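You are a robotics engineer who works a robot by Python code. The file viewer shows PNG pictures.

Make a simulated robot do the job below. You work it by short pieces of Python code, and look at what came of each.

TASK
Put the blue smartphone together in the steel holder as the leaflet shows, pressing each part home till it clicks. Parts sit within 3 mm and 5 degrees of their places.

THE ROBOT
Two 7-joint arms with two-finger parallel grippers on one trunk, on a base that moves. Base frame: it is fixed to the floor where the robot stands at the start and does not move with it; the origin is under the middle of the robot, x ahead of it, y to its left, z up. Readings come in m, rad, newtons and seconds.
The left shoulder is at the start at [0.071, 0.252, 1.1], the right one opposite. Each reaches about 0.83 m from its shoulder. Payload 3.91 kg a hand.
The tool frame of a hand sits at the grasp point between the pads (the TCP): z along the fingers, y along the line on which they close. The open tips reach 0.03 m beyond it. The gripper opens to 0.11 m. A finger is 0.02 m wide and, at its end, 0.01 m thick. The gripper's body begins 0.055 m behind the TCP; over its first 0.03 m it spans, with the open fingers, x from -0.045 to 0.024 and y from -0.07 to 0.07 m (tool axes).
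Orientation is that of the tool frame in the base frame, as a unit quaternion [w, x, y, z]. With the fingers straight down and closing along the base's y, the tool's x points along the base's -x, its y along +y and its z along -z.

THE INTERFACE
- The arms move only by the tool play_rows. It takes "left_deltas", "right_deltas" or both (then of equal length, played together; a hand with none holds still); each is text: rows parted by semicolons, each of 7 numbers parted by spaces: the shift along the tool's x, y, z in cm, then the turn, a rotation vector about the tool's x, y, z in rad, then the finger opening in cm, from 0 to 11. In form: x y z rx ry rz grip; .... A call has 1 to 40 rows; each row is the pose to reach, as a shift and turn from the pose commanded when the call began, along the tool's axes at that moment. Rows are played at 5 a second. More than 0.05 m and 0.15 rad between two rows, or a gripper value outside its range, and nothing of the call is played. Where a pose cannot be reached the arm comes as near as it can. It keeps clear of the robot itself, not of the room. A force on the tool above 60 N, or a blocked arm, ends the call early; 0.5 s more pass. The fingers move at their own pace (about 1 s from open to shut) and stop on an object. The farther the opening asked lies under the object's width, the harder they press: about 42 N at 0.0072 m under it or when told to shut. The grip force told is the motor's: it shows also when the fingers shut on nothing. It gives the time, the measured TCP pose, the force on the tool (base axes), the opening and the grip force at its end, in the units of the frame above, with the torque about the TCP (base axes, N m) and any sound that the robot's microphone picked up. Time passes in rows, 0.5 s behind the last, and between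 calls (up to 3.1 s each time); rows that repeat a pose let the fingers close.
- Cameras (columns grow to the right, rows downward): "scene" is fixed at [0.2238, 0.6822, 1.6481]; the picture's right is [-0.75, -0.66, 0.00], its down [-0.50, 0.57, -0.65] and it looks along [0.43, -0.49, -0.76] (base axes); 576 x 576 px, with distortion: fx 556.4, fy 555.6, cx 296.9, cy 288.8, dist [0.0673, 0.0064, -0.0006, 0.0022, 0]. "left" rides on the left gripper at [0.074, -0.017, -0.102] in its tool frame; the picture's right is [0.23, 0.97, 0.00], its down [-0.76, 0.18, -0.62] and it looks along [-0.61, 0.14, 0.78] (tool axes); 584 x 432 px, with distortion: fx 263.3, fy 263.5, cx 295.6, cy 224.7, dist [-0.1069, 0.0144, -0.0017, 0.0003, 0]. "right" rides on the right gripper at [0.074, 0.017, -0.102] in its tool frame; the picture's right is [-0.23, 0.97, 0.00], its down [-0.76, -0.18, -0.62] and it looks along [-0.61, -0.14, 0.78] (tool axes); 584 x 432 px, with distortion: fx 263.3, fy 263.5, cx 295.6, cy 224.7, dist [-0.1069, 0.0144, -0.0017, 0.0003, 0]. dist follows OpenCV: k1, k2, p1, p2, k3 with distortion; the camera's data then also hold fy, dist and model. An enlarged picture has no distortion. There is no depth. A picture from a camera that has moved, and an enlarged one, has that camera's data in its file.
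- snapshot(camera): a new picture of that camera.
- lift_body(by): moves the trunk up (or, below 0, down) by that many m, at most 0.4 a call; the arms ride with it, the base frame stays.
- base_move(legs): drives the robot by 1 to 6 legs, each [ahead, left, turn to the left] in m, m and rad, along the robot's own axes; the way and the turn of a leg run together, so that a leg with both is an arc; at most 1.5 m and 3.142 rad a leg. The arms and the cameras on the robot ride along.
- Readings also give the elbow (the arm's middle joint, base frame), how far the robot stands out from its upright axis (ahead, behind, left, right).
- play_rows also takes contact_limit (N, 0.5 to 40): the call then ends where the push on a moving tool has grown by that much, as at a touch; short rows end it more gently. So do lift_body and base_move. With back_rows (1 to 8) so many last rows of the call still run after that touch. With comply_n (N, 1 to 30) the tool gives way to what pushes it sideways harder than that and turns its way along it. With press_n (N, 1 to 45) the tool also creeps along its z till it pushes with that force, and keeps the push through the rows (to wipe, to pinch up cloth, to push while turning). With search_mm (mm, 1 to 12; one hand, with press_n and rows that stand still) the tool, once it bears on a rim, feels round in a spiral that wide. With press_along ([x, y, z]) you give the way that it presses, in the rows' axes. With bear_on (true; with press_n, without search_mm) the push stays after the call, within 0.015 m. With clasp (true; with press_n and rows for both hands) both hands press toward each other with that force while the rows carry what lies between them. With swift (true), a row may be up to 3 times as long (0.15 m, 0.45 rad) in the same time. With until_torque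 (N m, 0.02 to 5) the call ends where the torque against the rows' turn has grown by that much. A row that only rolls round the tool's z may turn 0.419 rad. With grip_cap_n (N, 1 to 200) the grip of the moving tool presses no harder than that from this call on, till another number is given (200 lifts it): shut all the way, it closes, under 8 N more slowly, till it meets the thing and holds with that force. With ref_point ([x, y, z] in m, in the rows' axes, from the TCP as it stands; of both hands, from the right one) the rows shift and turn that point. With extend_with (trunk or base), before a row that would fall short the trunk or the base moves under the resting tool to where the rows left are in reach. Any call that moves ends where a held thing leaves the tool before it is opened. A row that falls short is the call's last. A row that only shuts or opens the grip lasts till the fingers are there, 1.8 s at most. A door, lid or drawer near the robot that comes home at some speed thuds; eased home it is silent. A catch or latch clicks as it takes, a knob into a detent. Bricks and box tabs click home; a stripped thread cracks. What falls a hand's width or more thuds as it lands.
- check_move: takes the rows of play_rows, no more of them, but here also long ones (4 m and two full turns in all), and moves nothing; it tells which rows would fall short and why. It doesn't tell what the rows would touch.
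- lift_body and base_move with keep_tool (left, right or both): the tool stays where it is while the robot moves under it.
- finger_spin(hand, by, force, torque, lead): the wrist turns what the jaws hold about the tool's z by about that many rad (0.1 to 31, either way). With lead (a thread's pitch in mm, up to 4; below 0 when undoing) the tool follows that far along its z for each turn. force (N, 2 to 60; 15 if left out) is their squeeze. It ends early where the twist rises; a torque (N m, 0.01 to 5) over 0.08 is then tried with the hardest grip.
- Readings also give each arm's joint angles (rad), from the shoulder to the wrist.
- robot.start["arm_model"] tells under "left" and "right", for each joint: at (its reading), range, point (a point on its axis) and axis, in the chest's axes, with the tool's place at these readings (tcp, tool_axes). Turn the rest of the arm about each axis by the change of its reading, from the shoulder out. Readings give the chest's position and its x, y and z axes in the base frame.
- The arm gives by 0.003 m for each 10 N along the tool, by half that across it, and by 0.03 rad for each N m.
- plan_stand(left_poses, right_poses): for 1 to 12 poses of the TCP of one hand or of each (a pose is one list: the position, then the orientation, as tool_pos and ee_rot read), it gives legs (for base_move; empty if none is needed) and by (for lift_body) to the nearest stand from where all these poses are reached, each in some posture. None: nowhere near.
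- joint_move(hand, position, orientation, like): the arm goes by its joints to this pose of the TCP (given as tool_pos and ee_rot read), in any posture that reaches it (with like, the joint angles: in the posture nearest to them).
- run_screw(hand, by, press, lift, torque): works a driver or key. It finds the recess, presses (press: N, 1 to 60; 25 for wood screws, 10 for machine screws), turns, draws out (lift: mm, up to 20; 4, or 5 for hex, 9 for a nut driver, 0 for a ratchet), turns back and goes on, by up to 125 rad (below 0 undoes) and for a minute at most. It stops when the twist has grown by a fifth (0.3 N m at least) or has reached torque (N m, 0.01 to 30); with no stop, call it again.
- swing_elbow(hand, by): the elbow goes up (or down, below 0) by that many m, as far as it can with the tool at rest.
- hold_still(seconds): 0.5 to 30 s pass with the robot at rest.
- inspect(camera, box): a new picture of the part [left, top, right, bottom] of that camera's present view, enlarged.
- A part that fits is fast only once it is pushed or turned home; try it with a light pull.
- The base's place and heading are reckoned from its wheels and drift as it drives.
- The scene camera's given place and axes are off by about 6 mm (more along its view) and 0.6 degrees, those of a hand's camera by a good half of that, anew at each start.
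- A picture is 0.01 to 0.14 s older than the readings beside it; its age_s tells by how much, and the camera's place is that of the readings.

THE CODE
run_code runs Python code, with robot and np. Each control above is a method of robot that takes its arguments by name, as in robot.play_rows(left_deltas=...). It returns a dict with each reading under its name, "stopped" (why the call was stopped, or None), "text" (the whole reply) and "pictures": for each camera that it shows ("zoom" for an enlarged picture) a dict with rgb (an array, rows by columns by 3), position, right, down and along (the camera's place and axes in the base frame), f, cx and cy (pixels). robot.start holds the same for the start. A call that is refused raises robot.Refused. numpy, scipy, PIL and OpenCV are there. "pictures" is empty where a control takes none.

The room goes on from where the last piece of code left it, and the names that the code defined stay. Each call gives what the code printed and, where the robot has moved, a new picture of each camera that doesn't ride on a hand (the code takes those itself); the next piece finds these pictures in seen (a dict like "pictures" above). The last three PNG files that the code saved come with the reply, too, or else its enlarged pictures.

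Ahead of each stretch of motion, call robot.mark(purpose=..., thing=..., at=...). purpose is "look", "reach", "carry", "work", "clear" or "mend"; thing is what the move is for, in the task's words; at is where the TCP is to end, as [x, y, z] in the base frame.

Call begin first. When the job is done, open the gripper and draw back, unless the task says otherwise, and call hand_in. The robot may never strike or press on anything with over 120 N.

Request:
begin()

```text
The code runs in /workdir/runs/start0.
time_s: 0.0
left_tool_pos: [0.2635, 0.4068, 1.1418]
left_ee_rot: [0.0, 0.0, 1.0, 0.0]
left_wrist_force: [0.2, -0.7, 1.1]
left_wrist_torque: [0.0, 0.01, 0.0]
left_finger_gap: 0.1099
left_gripper_force: 0.0
left_joint angles: [1.117, 2.297, -0.14, 2.222, 2.377, -1.613, 0.389]
left_elbow: [-0.0292, 0.5049, 1.2975]
right_tool_pos: [0.3585, 0.0671, 1.1524]
right_ee_rot: [0.001, 0.0, 1.0, 0.0]
right_wrist_force: [0.0, 0.7, 0.6]
right_wrist_torque: [0.0, 0.02, -0.04]
right_finger_gap: 0.11
right_gripper_force: 0.1
right_joint angles: [2.454, -0.012, -1.199, 1.583, -1.18, 1.909, -1.41]
right_elbow: [0.3758, -0.2201, 1.2294]
trunk travel left (down, up): [-0.365, 0.15]
robot x, y, heading: [-0.002, -0.0013, 0.003]
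stands out: [0.446, 0.303, 0.583, 0.315]
chest position: [0.0523, 0.0003, 1.1094]
chest axes: [[0.8683, 0.0, -0.4961], [0.0, 1.0, 0.0], [0.4961, 0.0, 0.8683]]
at 0 s; pictures: scene
```

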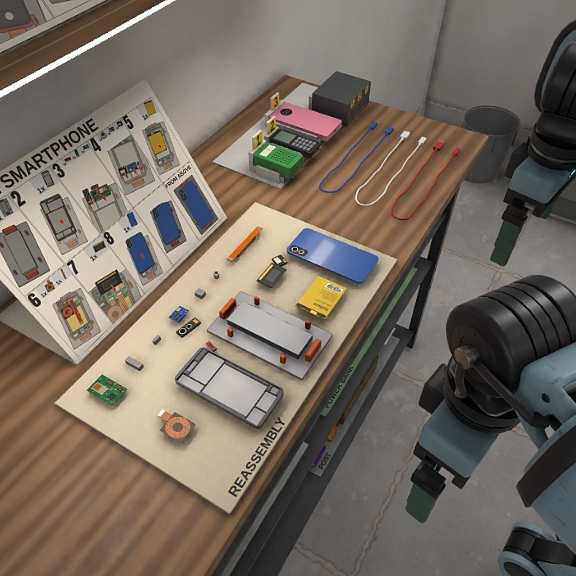

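```python
from PIL import Image
import cv2, json
print({k:(v if k not in('pictures',) else '...') for k,v in robot.start.items()})
def save(p,name):
    Image.fromarray(np.asarray(p['rgb']).astype(np.uint8)).save(name)
def insp(cam,box,name):
    r=robot.inspect(camera=cam,box=box)
    p=r['pictures']['zoom']; save(p,name); return p
p=insp('scene',[0,70,240,310],'a.png')
print({k:v for k,v in p.items() if k!='rgb'},p['rgb'].shape)
p=insp('scene',[0,190,180,370],'b.png')
p=insp('scene',[50,180,410,540],'c.png')
```

```text
{'stopped': None, 'text': 'time_s: 0.0\nleft_tool_pos: [0.2635, 0.4068, 1.1418]\nleft_ee_rot: [0.0, 0.0, 1.0, 0.0]\nleft_wrist_force: [0.2, -0.7, 1.1]\nleft_wrist_torque: [0.0, 0.01, 0.0]\nleft_finger_gap: 0.1099\nleft_gripper_force: 0.0\nleft_joint angles: [1.117, 2.297, -0.14, 2.222, 2.377, -1.613, 0.389]\nleft_elbow: [-0.0292, 0.5049, 1.2975]\nright_tool_pos: [0.3585, 0.0671, 1.1524]\nright_ee_rot: [0.001, 0.0, 1.0, 0.0]\nright_wrist_force: [0.0, 0.7, 0.6]\nright_wrist_torque: [0.0, 0.02, -0.04]\nright_finger_gap: 0.11\nright_gripper_force: 0.1\nright_joint angles: [2.454, -0.012, -1.199, 1.583, -1.18, 1.909, -1.41]\nright_elbow: [0.3758, -0.2201, 1.2294]\ntrunk travel left (down, up): [-0.365, 0.15]\nrobot x, y, heading: [-0.002, -0.0013, 0.003]\nstands out: [0.446, 0.303, 0.583, 0.315]\nchest position: [0.0523, 0.0003, 1.1094]\nchest axes: [[0.8683, 0.0, -0.4961], [0.0, 1.0, 0.0], [0.4961, 0.0, 0.8683]]', 'time_s': 0.0, 'left_tool_pos': [0.2635, 0.4068, 1.1418], 'left_ee_rot': [0.0, 0.0, 1.0, 0.0], 'left_wrist_force': [0.2, -0.7, 1.1], 'left_wrist_torque': [0.0, 0.01, 0.0], 'left_finger_gap': 0.1099, 'left_gripper_force': 0.0, 'left_joint angles': [1.117, 2.297, -0.14, 2.222, 2.377, -1.613, 0.389], 'left_elbow': [-0.0292, 0.5049, 1.2975], 'right_tool_pos':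 [0.3585, 0.0671, 1.1524], 'right_ee_rot': [0.001, 0.0, 1.0, 0.0], 'right_wrist_force': [0.0, 0.7, 0.6], 'right_wrist_torque': [0.0, 0.02, -0.04], 'right_finger_gap': 0.11, 'right_gripper_force': 0.1, 'right_joint angles': [2.454, -0.012, -1.199, 1.583, -1.18, 1.909, -1.41], 'right_elbow': [0.3758, -0.2201, 1.2294], 'trunk travel left (down, up)': [-0.365, 0.15], 'robot x, y, heading': [-0.002, -0.0013, 0.003], 'stands out': [0.446, 0.303, 0.583, 0.315], 'chest position': [0.0523, 0.0003, 1.1094], 'chest axes': [[0.8683, 0.0, -0.4961], [0.0, 1.0, 0.0], [0.4961, 0.0, 0.8683]], 'pictures': '...', 'arm_model': {'left': {'at': [1.11666, 2.2965, -0.14032, 2.22215, 2.37784, -1.61234, 0.38991], 'range': [[-1.15192, 2.96706], [-0.40143, 2.56563], [-2.56563, 2.56563], [0.03491, 2.51327], [-2.86234, 2.86234], [-2.00713, 2.00713], [-3.00197, 3.00197]], 'point': [[0.02, 0.182, 0.0], [0.02, 0.252, 0.0], [-0.0395, 0.3267, 0.0291], [-0.1626, 0.5037, 0.1222], [-0.0904, 0.4859, 0.1931], [0.0729, 0.4066, 0.2965], [0.1002, 0.4066, 0.2487]], 'axis': [[0.0, -1.0, 0.0], [0.4387, 0.0, 0.8986], [0.5965, -0.748, -0.2912], [0.6042, 0.6572, -0.4505], [-0.7818, 0.3797, -0.4946], [-0.3299, -0.925, -0.1886], [-0.4962, -0.0001, 0.8682]], 'slides': [False, False, False, False, False, False, False], 'tcp': [0.1672, 0.4066, 0.1315], 'tool_axes': [[-0.8682, -0.0002, -0.4962], [-0.0002, 1.0, 0.0], [0.4962, 0.0001, -0.8682]]}, 'right': {'at': [2.45376, -0.01257, -1.19834, 1.58266, -1.18019, 1.90869, -1.40988], 'range': [[-1.15192, 2.96706], [-0.40143, 2.56563], [-2.56563, 2.56563], [0.03491, 2.51327], [-2.86234, 2.86234], [-2.00713, 2.00713], [-3.00197, 3.00197]], 'point': [[0.02, -0.182, 0.0], [0.02, -0.252, 0.0], [0.0834, -0.2507, 0.0771], [0.2226, -0.2199, 0.2638], [0.2125, -0.1276, 0.3079], [0.1506, 0.0669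, 0.3524], [0.1779, 0.0669, 0.3046]], 'axis': [[0.0, -1.0, 0.0], [0.7726, 0.0, -0.6349], [0.6349, 0.0126, 0.7725], [-0.7167, -0.3639, 0.5949], [-0.2961, 0.9312, 0.2128], [-0.8568, -0.1604, -0.4902], [0.4966, 0.0002, -0.868]], 'slides': [False, False, False, False, False, False, False], 'tcp': [0.245, 0.0669, 0.1875], 'tool_axes': [[-0.868, -0.0002, -0.4966], [-0.0003, 1.0, 0.0001], [0.4966, 0.0002, -0.868]]}}}
{'position': array([0.2238, 0.6822, 1.6481]), 'right': array([-0.7538, -0.6571,  0.    ]), 'down': array([-0.4977,  0.571 , -0.6529]), 'along': array([ 0.429 , -0.4922, -0.7575]), 'f': 1347.0, 'cx': 710.1, 'cy': 524.5, 'age_s': 0.09} (576, 576, 3)
at 0 s; pictures: a.png, b.png, c.png
```

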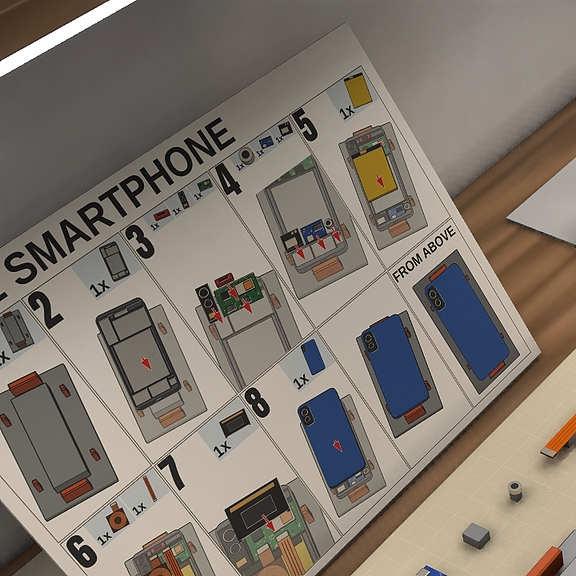

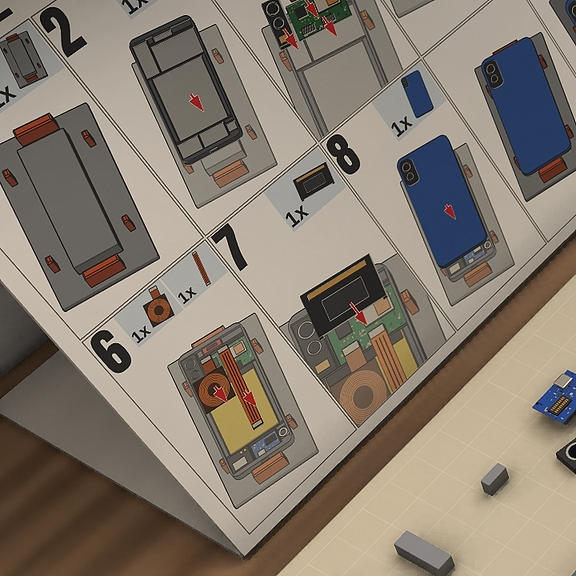

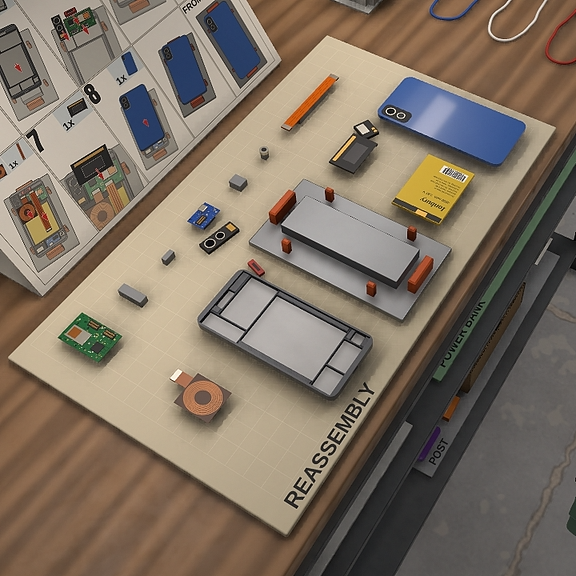

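```python
p=insp('scene',[10,160,106,256],'a.png')
p=insp('scene',[50,140,146,236],'b.png')
p=insp('scene',[85,110,181,206],'c.png')
```

```text
at 0 s; pictures: a.png, b.png, c.png
```

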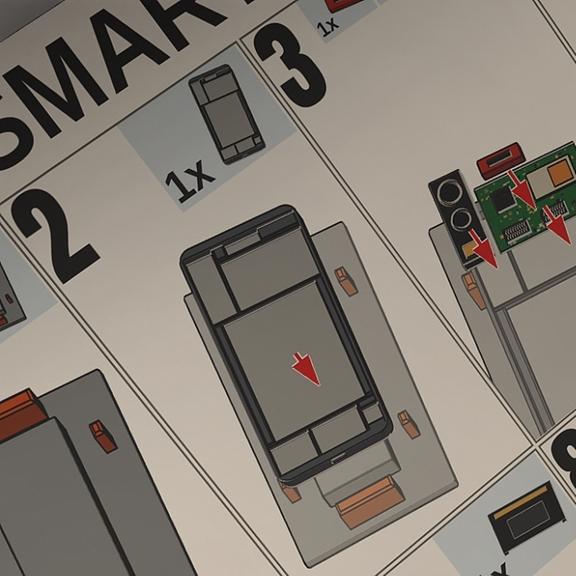

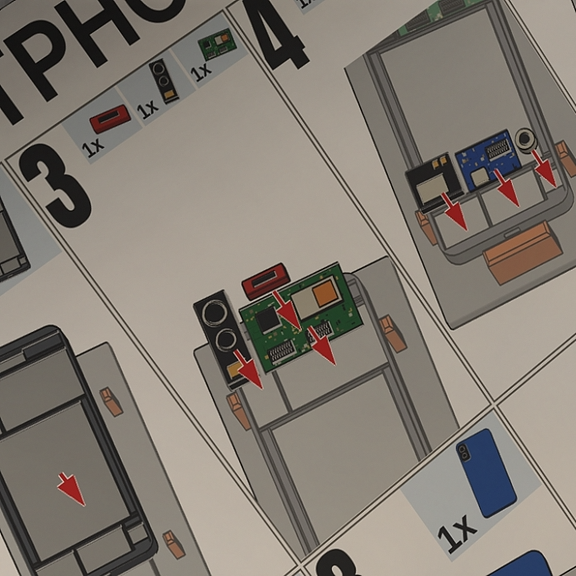

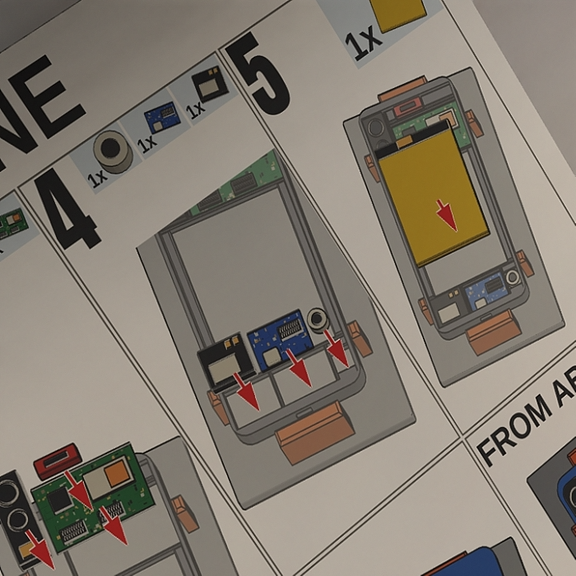

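```python
p=insp('scene',[115,85,211,181],'a.png')
p=insp('scene',[20,260,116,356],'b.png')
p=insp('scene',[65,230,161,326],'c.png')
```

```text
at 0 s; pictures: a.png, b.png, c.png
```

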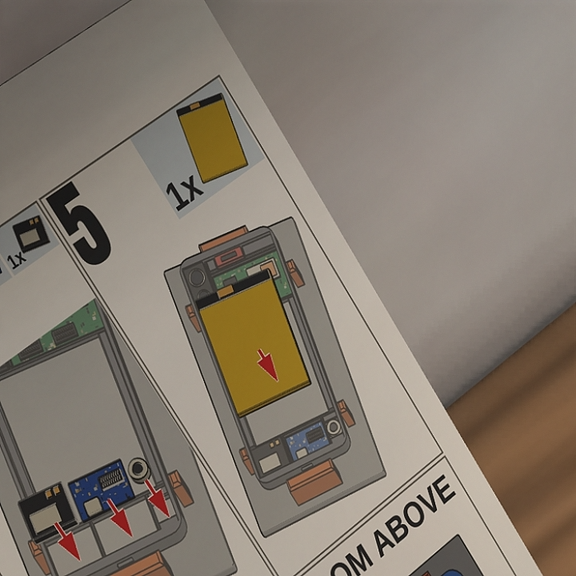

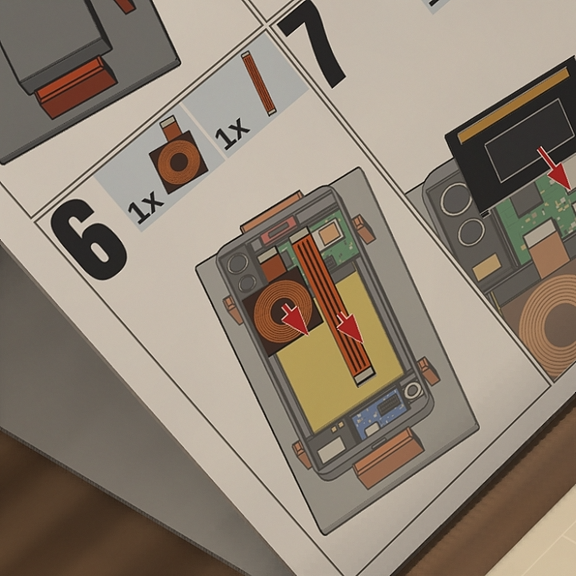

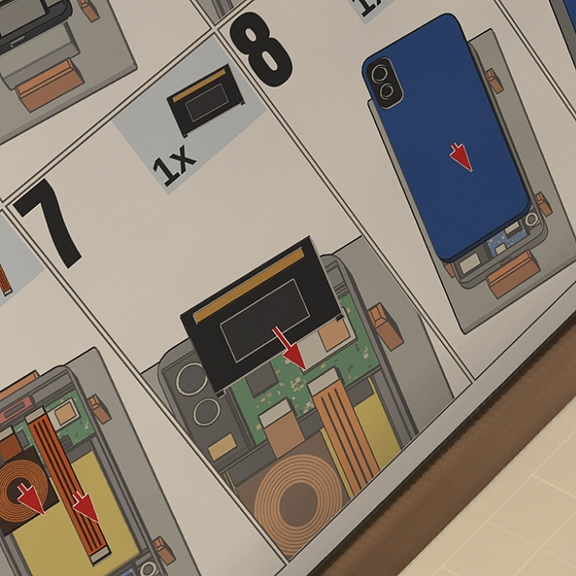

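```python
p=insp('scene',[140,260,236,356],'a.png')
p=insp('scene',[215,210,311,306],'b.png')
p=insp('scene',[170,325,290,445],'c.png')
```

```text
at 0 s; pictures: a.png, b.png, c.png
```

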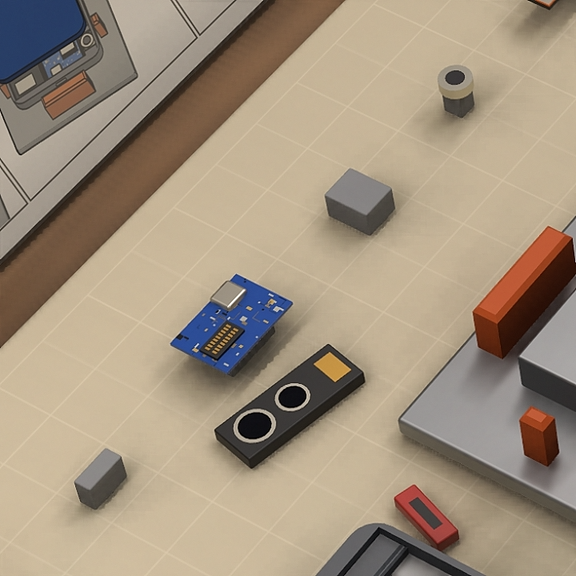

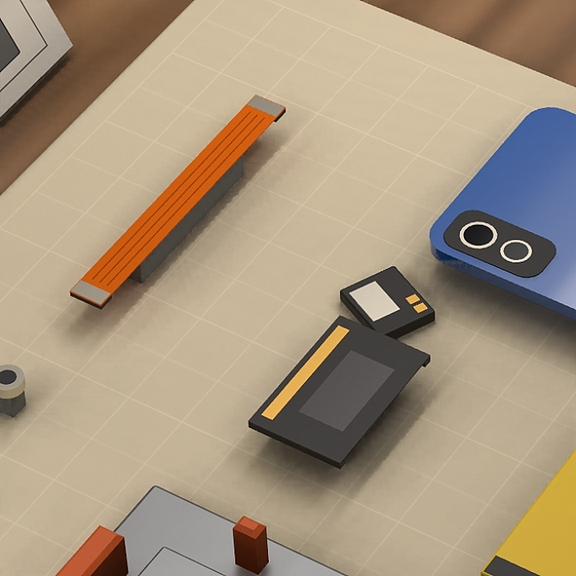

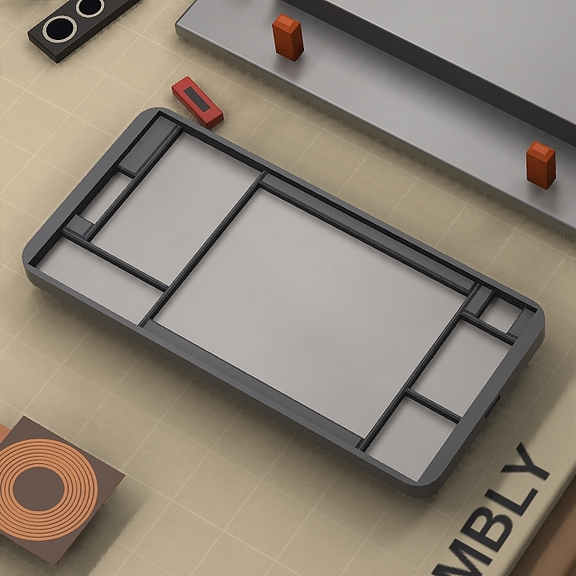

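```python
def snap(cam,name=None):
    r=robot.snapshot(camera=cam)
    p=r['pictures'][cam]
    if name: save(p,name)
    return p
L0=snap('left','a.png'); R0=snap('right','b.png'); S0=snap('scene')
for p in (L0,R0,S0): print({k:v for k,v in p.items() if k!='rgb'})
print([m for m in dir(robot) if not m.startswith('_')])
```

```text
{'position': array([0.1898, 0.3898, 1.2433]), 'right': array([-0.2263,  0.974 , -0.0016]), 'down': array([0.762 , 0.178 , 0.6226]), 'along': array([ 0.6067,  0.1398, -0.7826]), 'f': 263.3, 'cx': 295.6, 'cy': 224.7, 'fy': 263.5, 'dist': array([-0.1069,  0.0144, -0.0017,  0.0003,  0.    ]), 'model': 'radial', 'age_s': 0.097}
{'position': array([0.2859, 0.0828, 1.2527]), 'right': array([0.2281, 0.9736, 0.0019]), 'down': array([ 0.7601, -0.1793,  0.6245]), 'along': array([ 0.6083, -0.141 , -0.7811]), 'f': 263.3, 'cx': 295.6, 'cy': 224.7, 'fy': 263.5, 'dist': array([-0.1069,  0.0144, -0.0017,  0.0003,  0.    ]), 'model': 'radial', 'age_s': 0.082}
{'position': array([0.2238, 0.6822, 1.6481]), 'right': array([-0.7538, -0.6571,  0.    ]), 'down': array([-0.4977,  0.571 , -0.6529]), 'along': array([ 0.429 , -0.4922, -0.7575]), 'f': 556.4, 'cx': 296.9, 'cy': 288.8, 'fy': 555.6, 'dist': array([ 0.0673,  0.0064, -0.0006,  0.0022,  0.    ]), 'model': 'radial', 'age_s': 0.09}
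['Refused', 'start']
at 0 s; pictures: a.png, b.png
```

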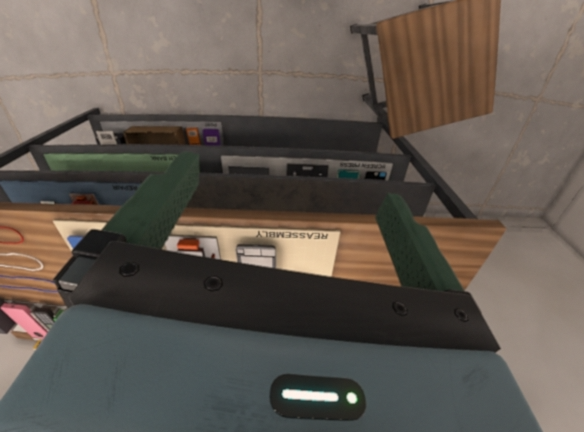

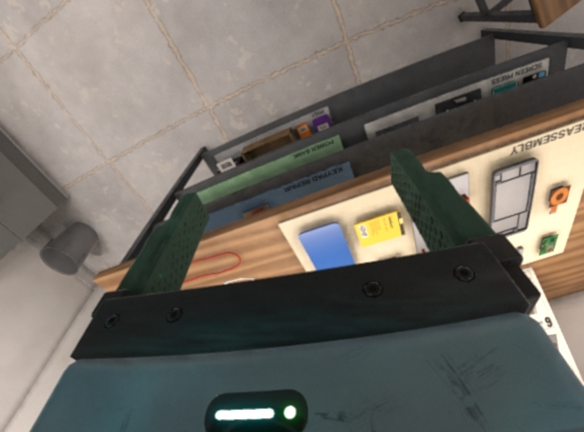

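```python
def K_of(p): return np.array([[p['f'],0,p['cx']],[0,p.get('fy',p['f']),p['cy']],[0,0,1.]])
def D_of(p): return np.array(p['dist'],float) if 'dist' in p and p['dist'] is not None else np.zeros(5)
def R_of(p):
    M=np.array([p['right'],p['down'],p['along']],float).T
    u,s,vt=np.linalg.svd(M); return u@vt
def ray(p,uv):
    n=cv2.undistortPoints(np.array(uv,float).reshape(-1,1,2),K_of(p),D_of(p)).reshape(-1,2)
    d=np.c_[n,np.ones(len(n))]@R_of(p).T
    d/=np.linalg.norm(d,axis=1)[:,None]
    return np.array(p['position'],float),d
def onz(p,uv,z):
    o,d=ray(p,uv); t=(z-o[2])/d[:,2]; r=o+d*t[:,None]
    return r[0] if np.ndim(uv)==1 else r
def proj(p,X):
    X1=np.atleast_2d(np.array(X,float)); c=(X1-np.array(p['position']))@R_of(p)
    uv,_=cv2.projectPoints(c.reshape(-1,1,3),np.zeros(3),np.zeros(3),K_of(p),D_of(p))
    uv=uv.reshape(-1,2); return uv[0] if np.ndim(X)==1 else uv
def tri(obs):
    A=np.zeros((3,3));b=np.zeros(3);rs=[]
    for p,uv in obs:
        o,d=ray(p,uv); d=d[0]; P=np.eye(3)-np.outer(d,d); A+=P;b+=P@o; rs.append((o,P))
    X=np.linalg.solve(A,b)
    return X,[round(float(np.linalg.norm(P@(X-o)))*1000,1) for o,P in rs]
np.set_printoptions(precision=4,suppress=True,linewidth=160)
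zl=insp('left',[220,200,360,304],'a.png'); zr=insp('right',[270,180,410,284],'b.png'); zr2=insp('right',[444,130,584,260],'c.png')
for p in (zl,zr,zr2): print({k:v for k,v in p.items() if k!='rgb'},p['rgb'].shape)
print(tri([(L0,(340,229)),(S0,(231,512))]))
print(tri([(R0,(278,223)),(S0,(396,259))]))
```

```text
{'position': array([0.1898, 0.3898, 1.2433]), 'right': array([-0.2263,  0.974 , -0.0016]), 'down': array([0.762 , 0.178 , 0.6226]), 'along': array([ 0.6067,  0.1398, -0.7826]), 'f': 1078.0, 'cx': 315.7, 'cy': 103.5, 'age_s': 0.097} (436, 584, 3)
{'position': array([0.2859, 0.0828, 1.2527]), 'right': array([0.2281, 0.9736, 0.0019]), 'down': array([ 0.7601, -0.1793,  0.6245]), 'along': array([ 0.6083, -0.141 , -0.7811]), 'f': 1072.6, 'cx': 105.1, 'cy': 186.7, 'age_s': 0.082} (436, 584, 3)
{'position': array([0.2859, 0.0828, 1.2527]), 'right': array([0.2281, 0.9736, 0.0019]), 'down': array([ 0.7601, -0.1793,  0.6245]), 'along': array([ 0.6083, -0.141 , -0.7811]), 'f': 759.8, 'cx': -416.1, 'cy': 316.1, 'age_s': 0.082} (436, 584, 3)
(array([0.4687, 0.5382, 0.8713]), [0.8, 0.8])
(array([ 0.5781, -0.0188,  0.8585]), [2.7, 2.7])
at 0 s; pictures: a.png, b.png, c.png
```

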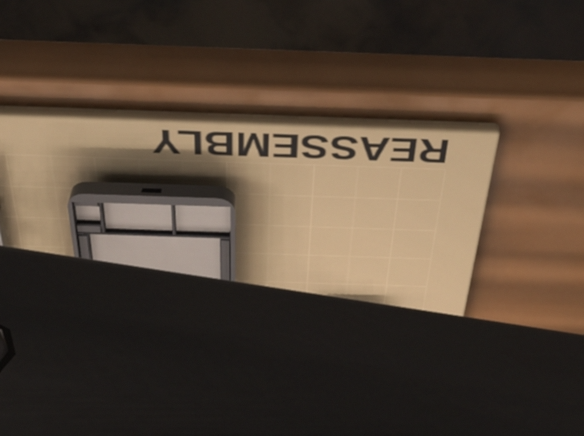

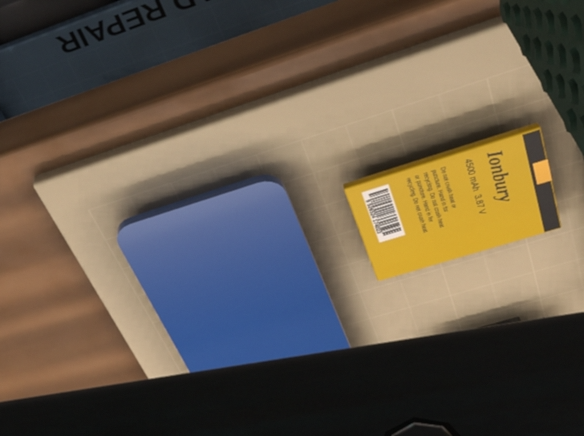

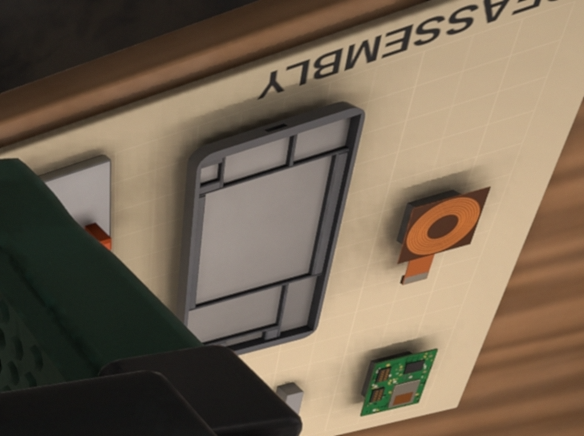

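```python
def tiles(cam,box,step=96,ov=8):
    out=[]
    xs=np.arange(box[0],box[2]-ov,step-ov); ys=np.arange(box[1],box[3]-ov,step-ov)
    for x in xs:
        for y in ys:
            x=int(min(x,576-step));y=int(min(y,576-step))
            out.append(robot.inspect(camera=cam,box=[x,y,x+step,y+step])['pictures']['zoom'])
    return out
def rect(ps,o,ex,ey,w,h,res):
    # image col -> ex, row -> ey ; o is the centre
    if isinstance(ps,dict): ps=[ps]
    nx,ny=int(round(w/res)),int(round(h/res))
    u,v=np.meshgrid((np.arange(nx)-nx/2)*res,(np.arange(ny)-ny/2)*res)
    X=np.array(o)+u.reshape(-1,1)*np.array(ex)+v.reshape(-1,1)*np.array(ey)
    img=np.zeros((ny,nx,3),np.uint8)
    for p in ps:
        c=(X-np.array(p['position']))@R_of(p)
        n=c[:,:2]/c[:,2:]
        D=D_of(p)
        if np.any(D):
            r2=(n**2).sum(1); x,y=n[:,0],n[:,1]
            k=1+D[0]*r2+D[1]*r2**2+D[4]*r2**3
            n=np.c_[x*k+2*D[2]*x*y+D[3]*(r2+2*x*x), y*k+D[2]*(r2+2*y*y)+2*D[3]*x*y]
        mx=(n[:,0]*p['f']+p['cx']).reshape(ny,nx).astype(np.float32); my=(n[:,1]*p.get('fy',p['f'])+p['cy']).reshape(ny,nx).astype(np.float32)
        H,W=p['rgb'].shape[:2]
        m=(mx>=1)&(mx<W-2)&(my>=1)&(my<H-2)&(c[:,2].reshape(ny,nx)>0)
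        t=cv2.remap(np.asarray(p['rgb']).astype(np.uint8),mx,my,cv2.INTER_CUBIC)
        img[m]=t[m]
    return img
T0=tiles('scene',[45,195,405,520])
TL=tiles('scene',[0,75,235,370])
print(len(T0),len(TL))
for uv in [(231,512),(396,259),(255,203),(55,404)]: print(onz(S0,uv,0.865))
img=rect(T0,[0.68,0.28,0.878],[0,-1,0],[-1,0,0],0.66,0.46,0.0005)
Image.fromarray(img).save('a.png')
```

```text
16 12
[0.47   0.5375 0.865 ]
[ 0.5726 -0.0107  0.865 ]
[0.8943 0.0494 0.865 ]
[0.7958 0.6004 0.865 ]
at 0 s; pictures: a.png
```

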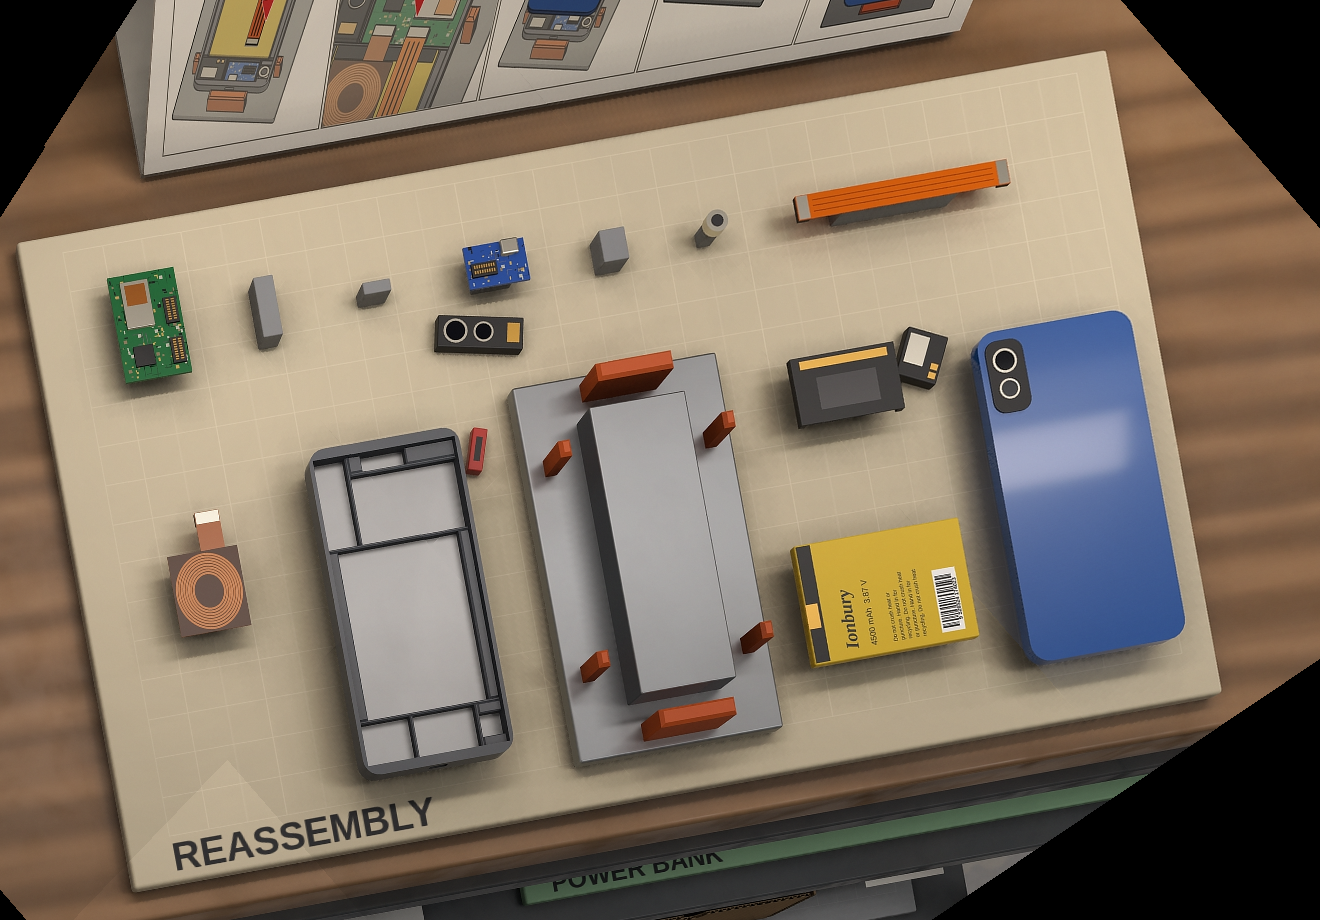

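```python
BL=onz(S0,(76,362),0.864); BR=onz(S0,(227,217),0.864)
ex=(BR-BL)/np.linalg.norm(BR-BL)
o,d=ray(S0,(147,81)); d=d[0]; t=((BR-o)@ex)/(d@ex); TR=o+t*d
print(BL,BR,TR,np.linalg.norm(BR-BL),np.linalg.norm(TR-BR))
ey=(BR-TR)/np.linalg.norm(BR-TR); Wl=np.linalg.norm(BR-BL); Hl=np.linalg.norm(TR-BR)
c=(BL+TR)/2
img=rect(TL,c,ex,ey,Wl*1.02,Hl*1.02,0.00018)
print(img.shape)
h,w=img.shape[:2]
Image.fromarray(img[:h*58//100,w//6:w*62//100]).save('a.png');Image.fromarray(img[:h*58//100,w*57//100:]).save('b.png');Image.fromarray(img[h*52//100:,:w*62//100]).save('c.png')
LEAF=img
```

```text
[0.8385 0.5342 0.864 ] [0.9084 0.1193 0.864 ] [1.0536 0.1437 1.1211] 0.42080049776851103 0.29625325903069477
(1679, 2385, 3)
at 0 s; pictures: a.png, b.png, c.png
```

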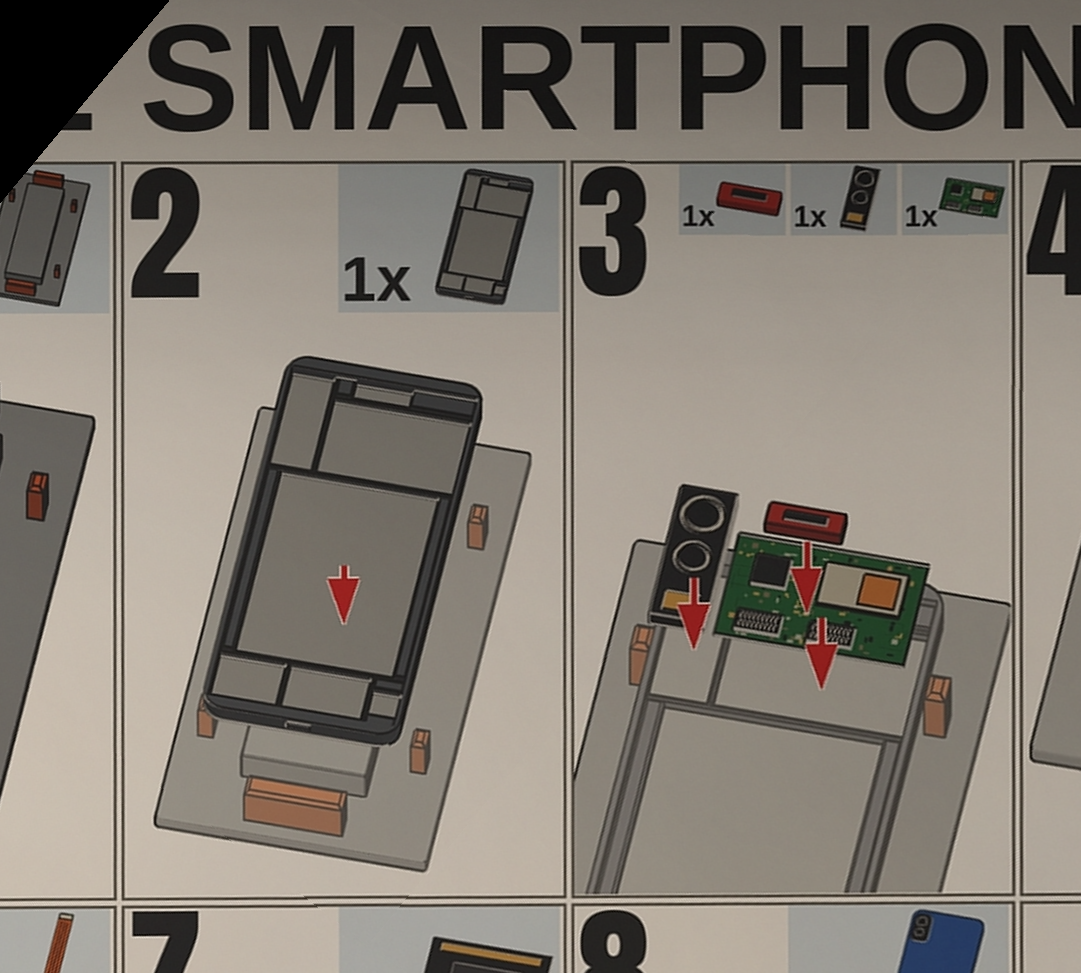

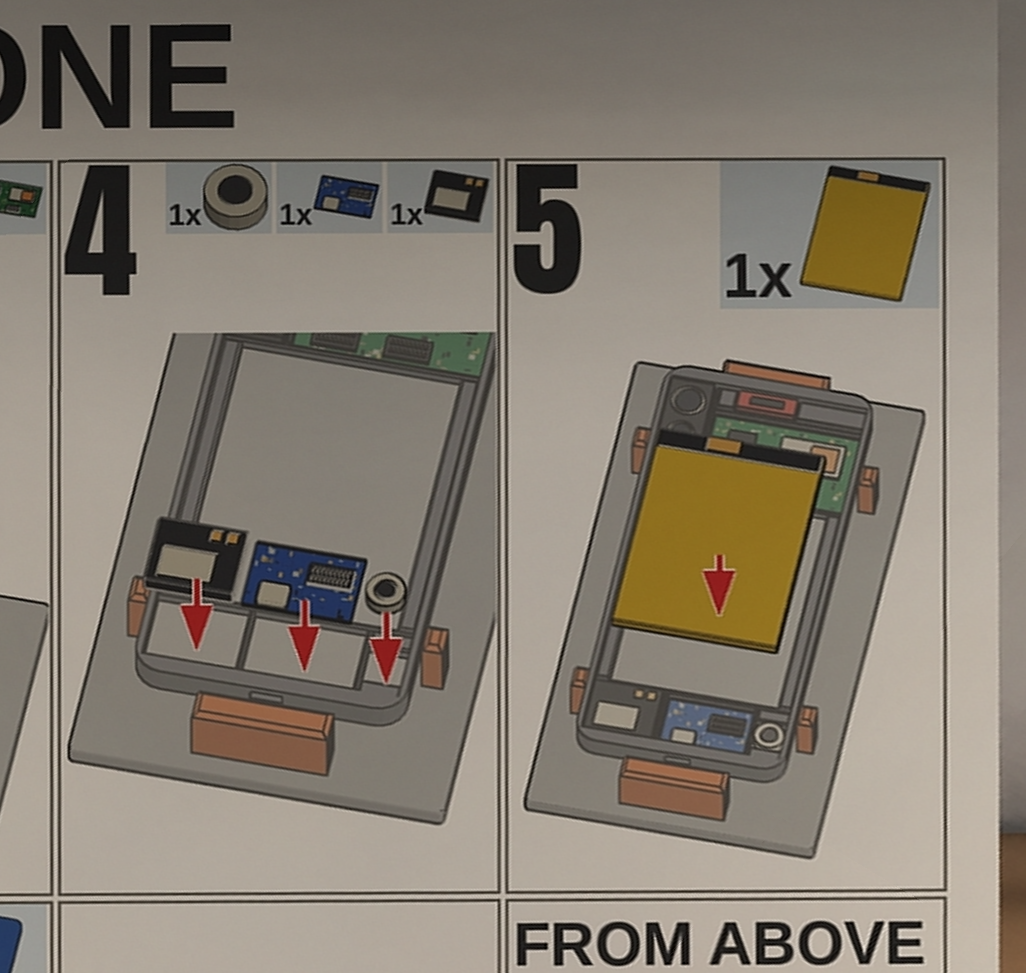

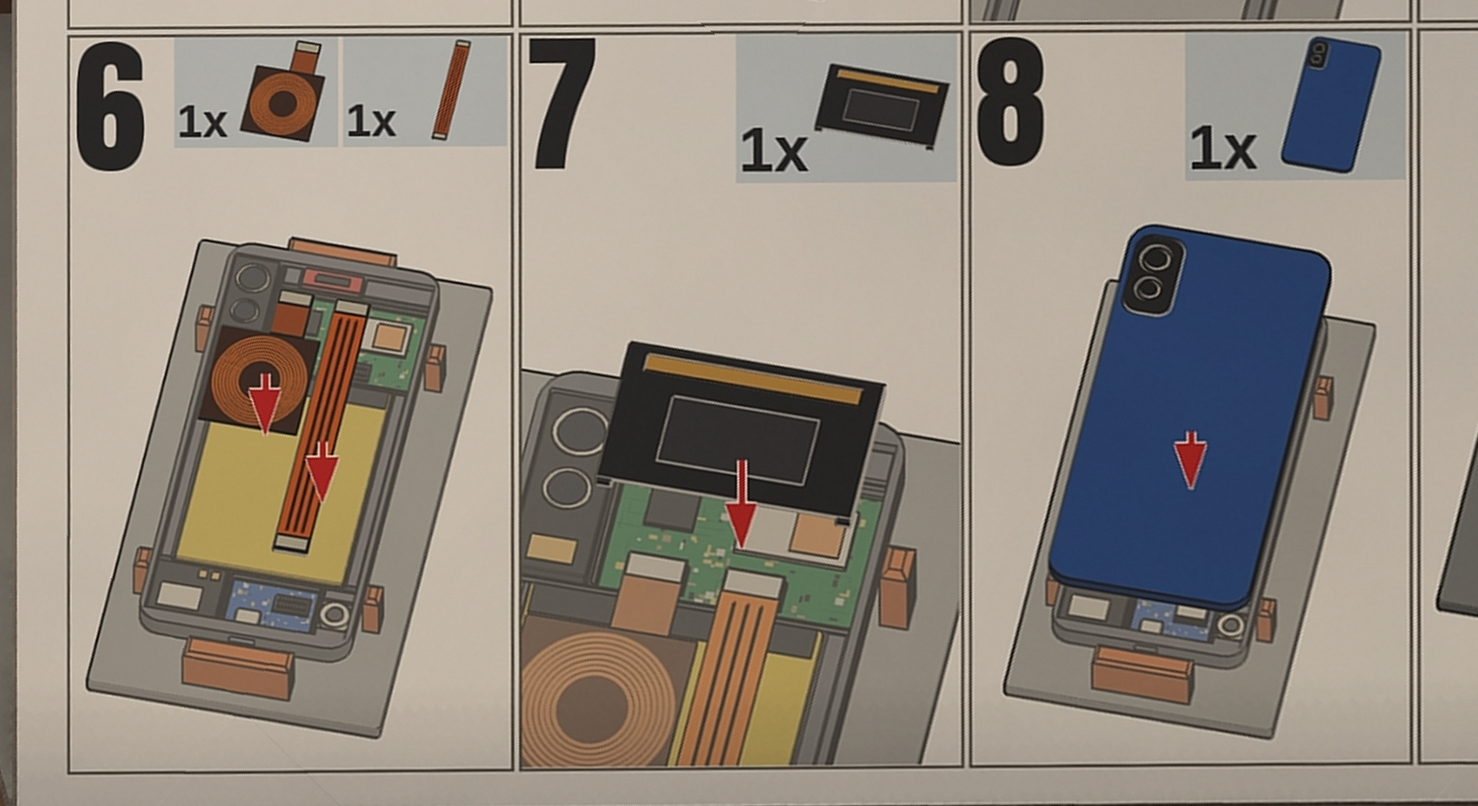

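```python
Image.fromarray(LEAF[h*52//100:,w*57//100:]).save('a.png')
p=insp('scene',[240,300,336,396],'b.png')
p=insp('scene',[285,215,385,325],'c.png')
```

```text
at 0 s; pictures: a.png, b.png, c.png
```

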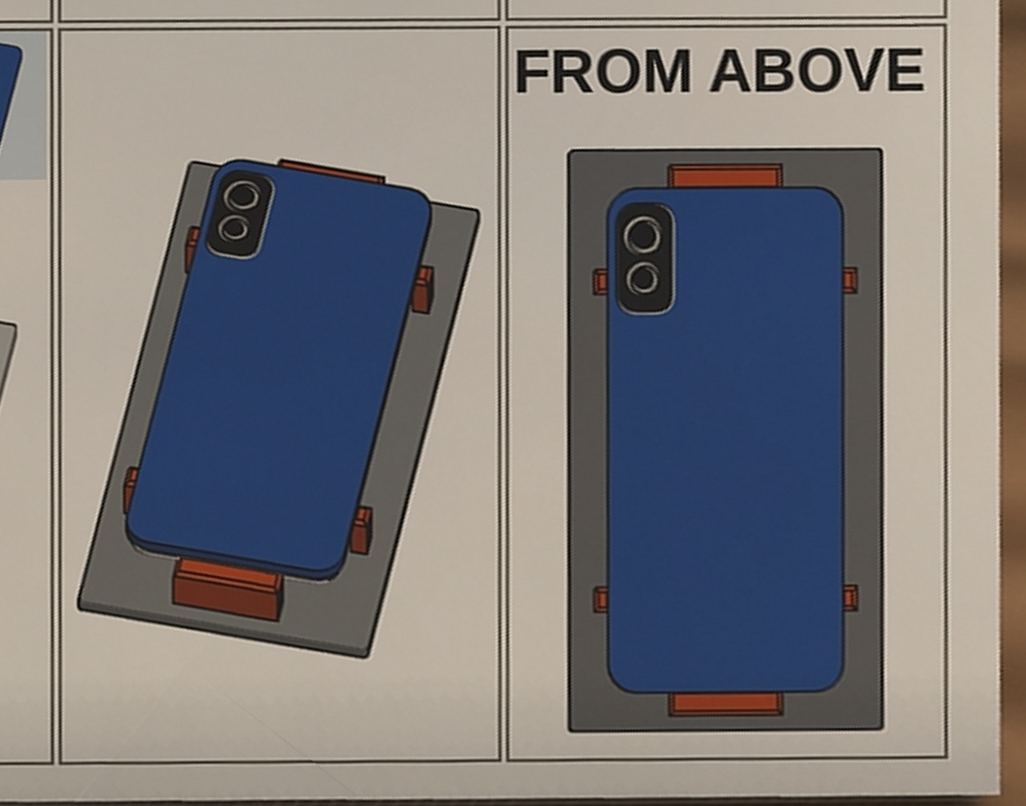

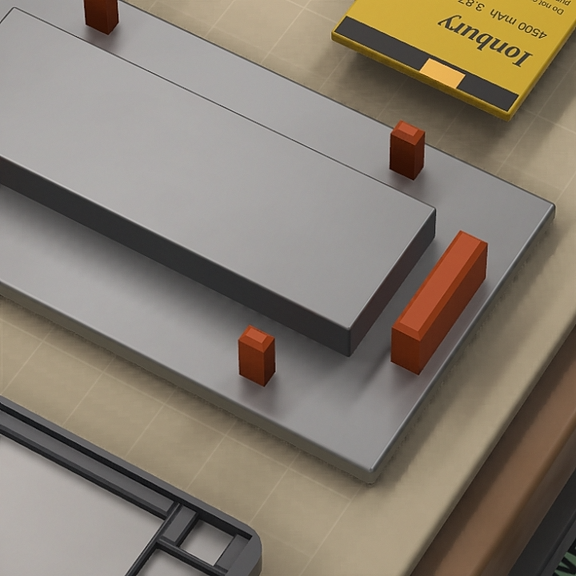

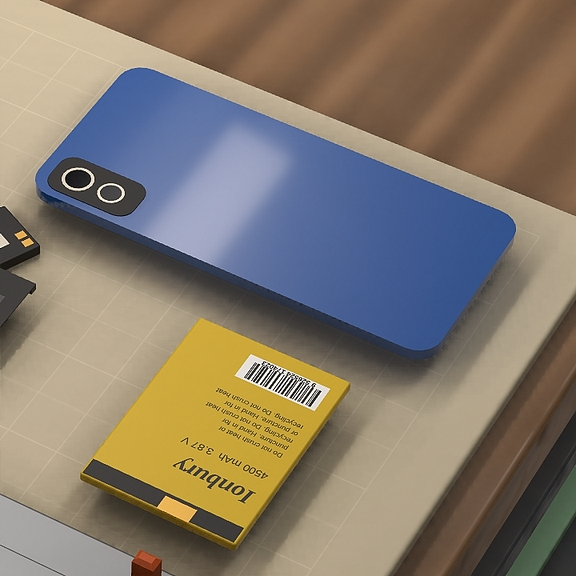

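```python
fa=insp('scene',[380,440,476,536],'a.png')
fb=insp('scene',[470,185,566,281],'b.png')
fc=insp('left',[100,140,240,260],'c.png')
```

```text
at 0 s; pictures: a.png, b.png, c.png
```

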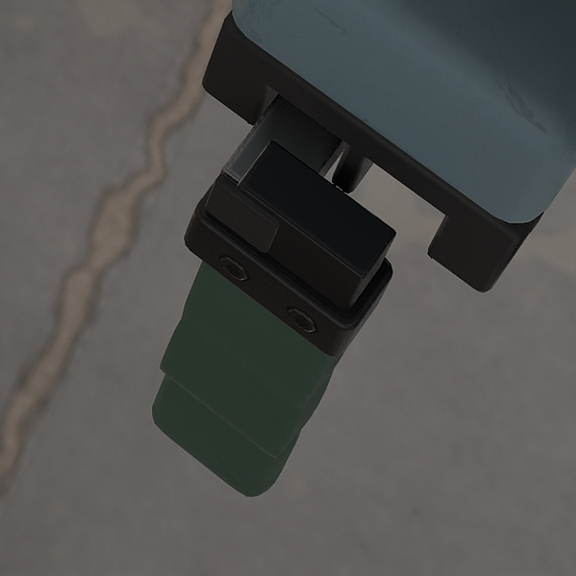

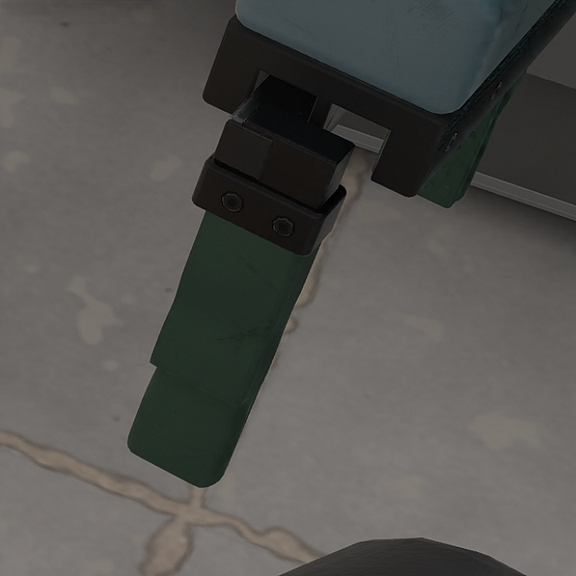

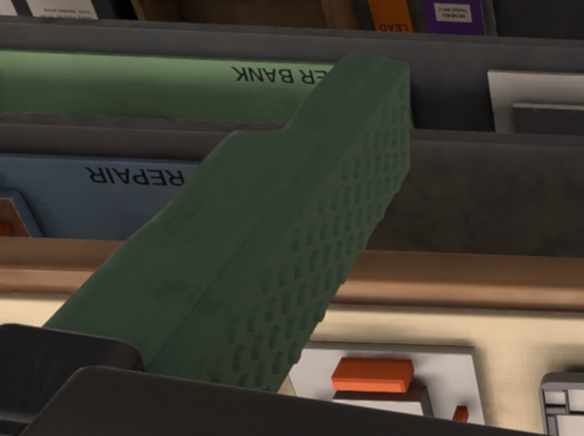

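```python
from scipy.spatial.transform import Rotation as Rot
def q2R(q): return Rot.from_quat([q[1],q[2],q[3],q[0]]).as_matrix()
def R2q(R):
    q=Rot.from_matrix(R).as_quat(); return [float(q[3]),float(q[0]),float(q[1]),float(q[2])]
def draw(p,polys,col=(255,0,0),img=None,closed=True):
    if img is None: img=np.ascontiguousarray(np.asarray(p['rgb']).astype(np.uint8)).copy()
    for P in polys:
        uv=proj(p,np.array(P))
        cv2.polylines(img,[np.round(uv*16).astype(np.int32).reshape(-1,1,2)],closed,col,1,cv2.LINE_AA,4)
    return img
def fingers(pos,R,gap):
    out=[]
    for s in(1,-1):
        y0=s*gap/2;y1=s*(gap/2+0.01)
        out.append([[0.01,y0,0.03],[0.01,y1,0.03],[-0.01,y1,0.03],[-0.01,y0,0.03]])
        out.append([[0.01,y0,0.03],[0.01,y0,0.0],[-0.01,y0,0.0],[-0.01,y0,0.03]])
    return [np.array(pos)+np.array(P)@R.T for P in out]
st=robot.start
r=robot.inspect(camera='right',box=[370,130,470,204]); print([k for k in r.keys()])
fd=r['pictures']['zoom']; fe=robot.inspect(camera='right',box=[130,180,230,254])['pictures']['zoom']
FR=fingers(st['right_tool_pos'],q2R(st['right_ee_rot']),0.11); FL=fingers(st['left_tool_pos'],q2R(st['left_ee_rot']),0.11)
Image.fromarray(np.hstack([draw(fe,FR),draw(fd,FR)])).save('a.png')
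fg=robot.inspect(camera='left',box=[130,140,230,214])['pictures']['zoom'];fh=robot.inspect(camera='left',box=[350,180,450,254])['pictures']['zoom']
Image.fromarray(np.hstack([draw(fg,FL),draw(fh,FL)])).save('b.png')
Image.fromarray(np.hstack([draw(fa,FL),draw(fb,FR)])).save('c.png')
for h,p in (('left',L0),('right',R0)):
    R=q2R(st[h+'_ee_rot']); print(h,R.T@(p['position']-np.array(st[h+'_tool_pos'])), R.T@R_of(p))
```

```text
['stopped', 'text', '5.28 times; it has an f, cx and cy of its own', 'pictures']
left [ 0.0737 -0.017  -0.1015] [[ 0.2263 -0.762  -0.6067]
 [ 0.9741  0.178   0.1397]
 [ 0.0015 -0.6226  0.7825]]
right [ 0.0724  0.0157 -0.1004] [[-0.2281 -0.7614 -0.6068]
 [ 0.9736 -0.1793 -0.141 ]
 [-0.0014 -0.623   0.7823]]
at 0 s; pictures: a.png, b.png, c.png
```

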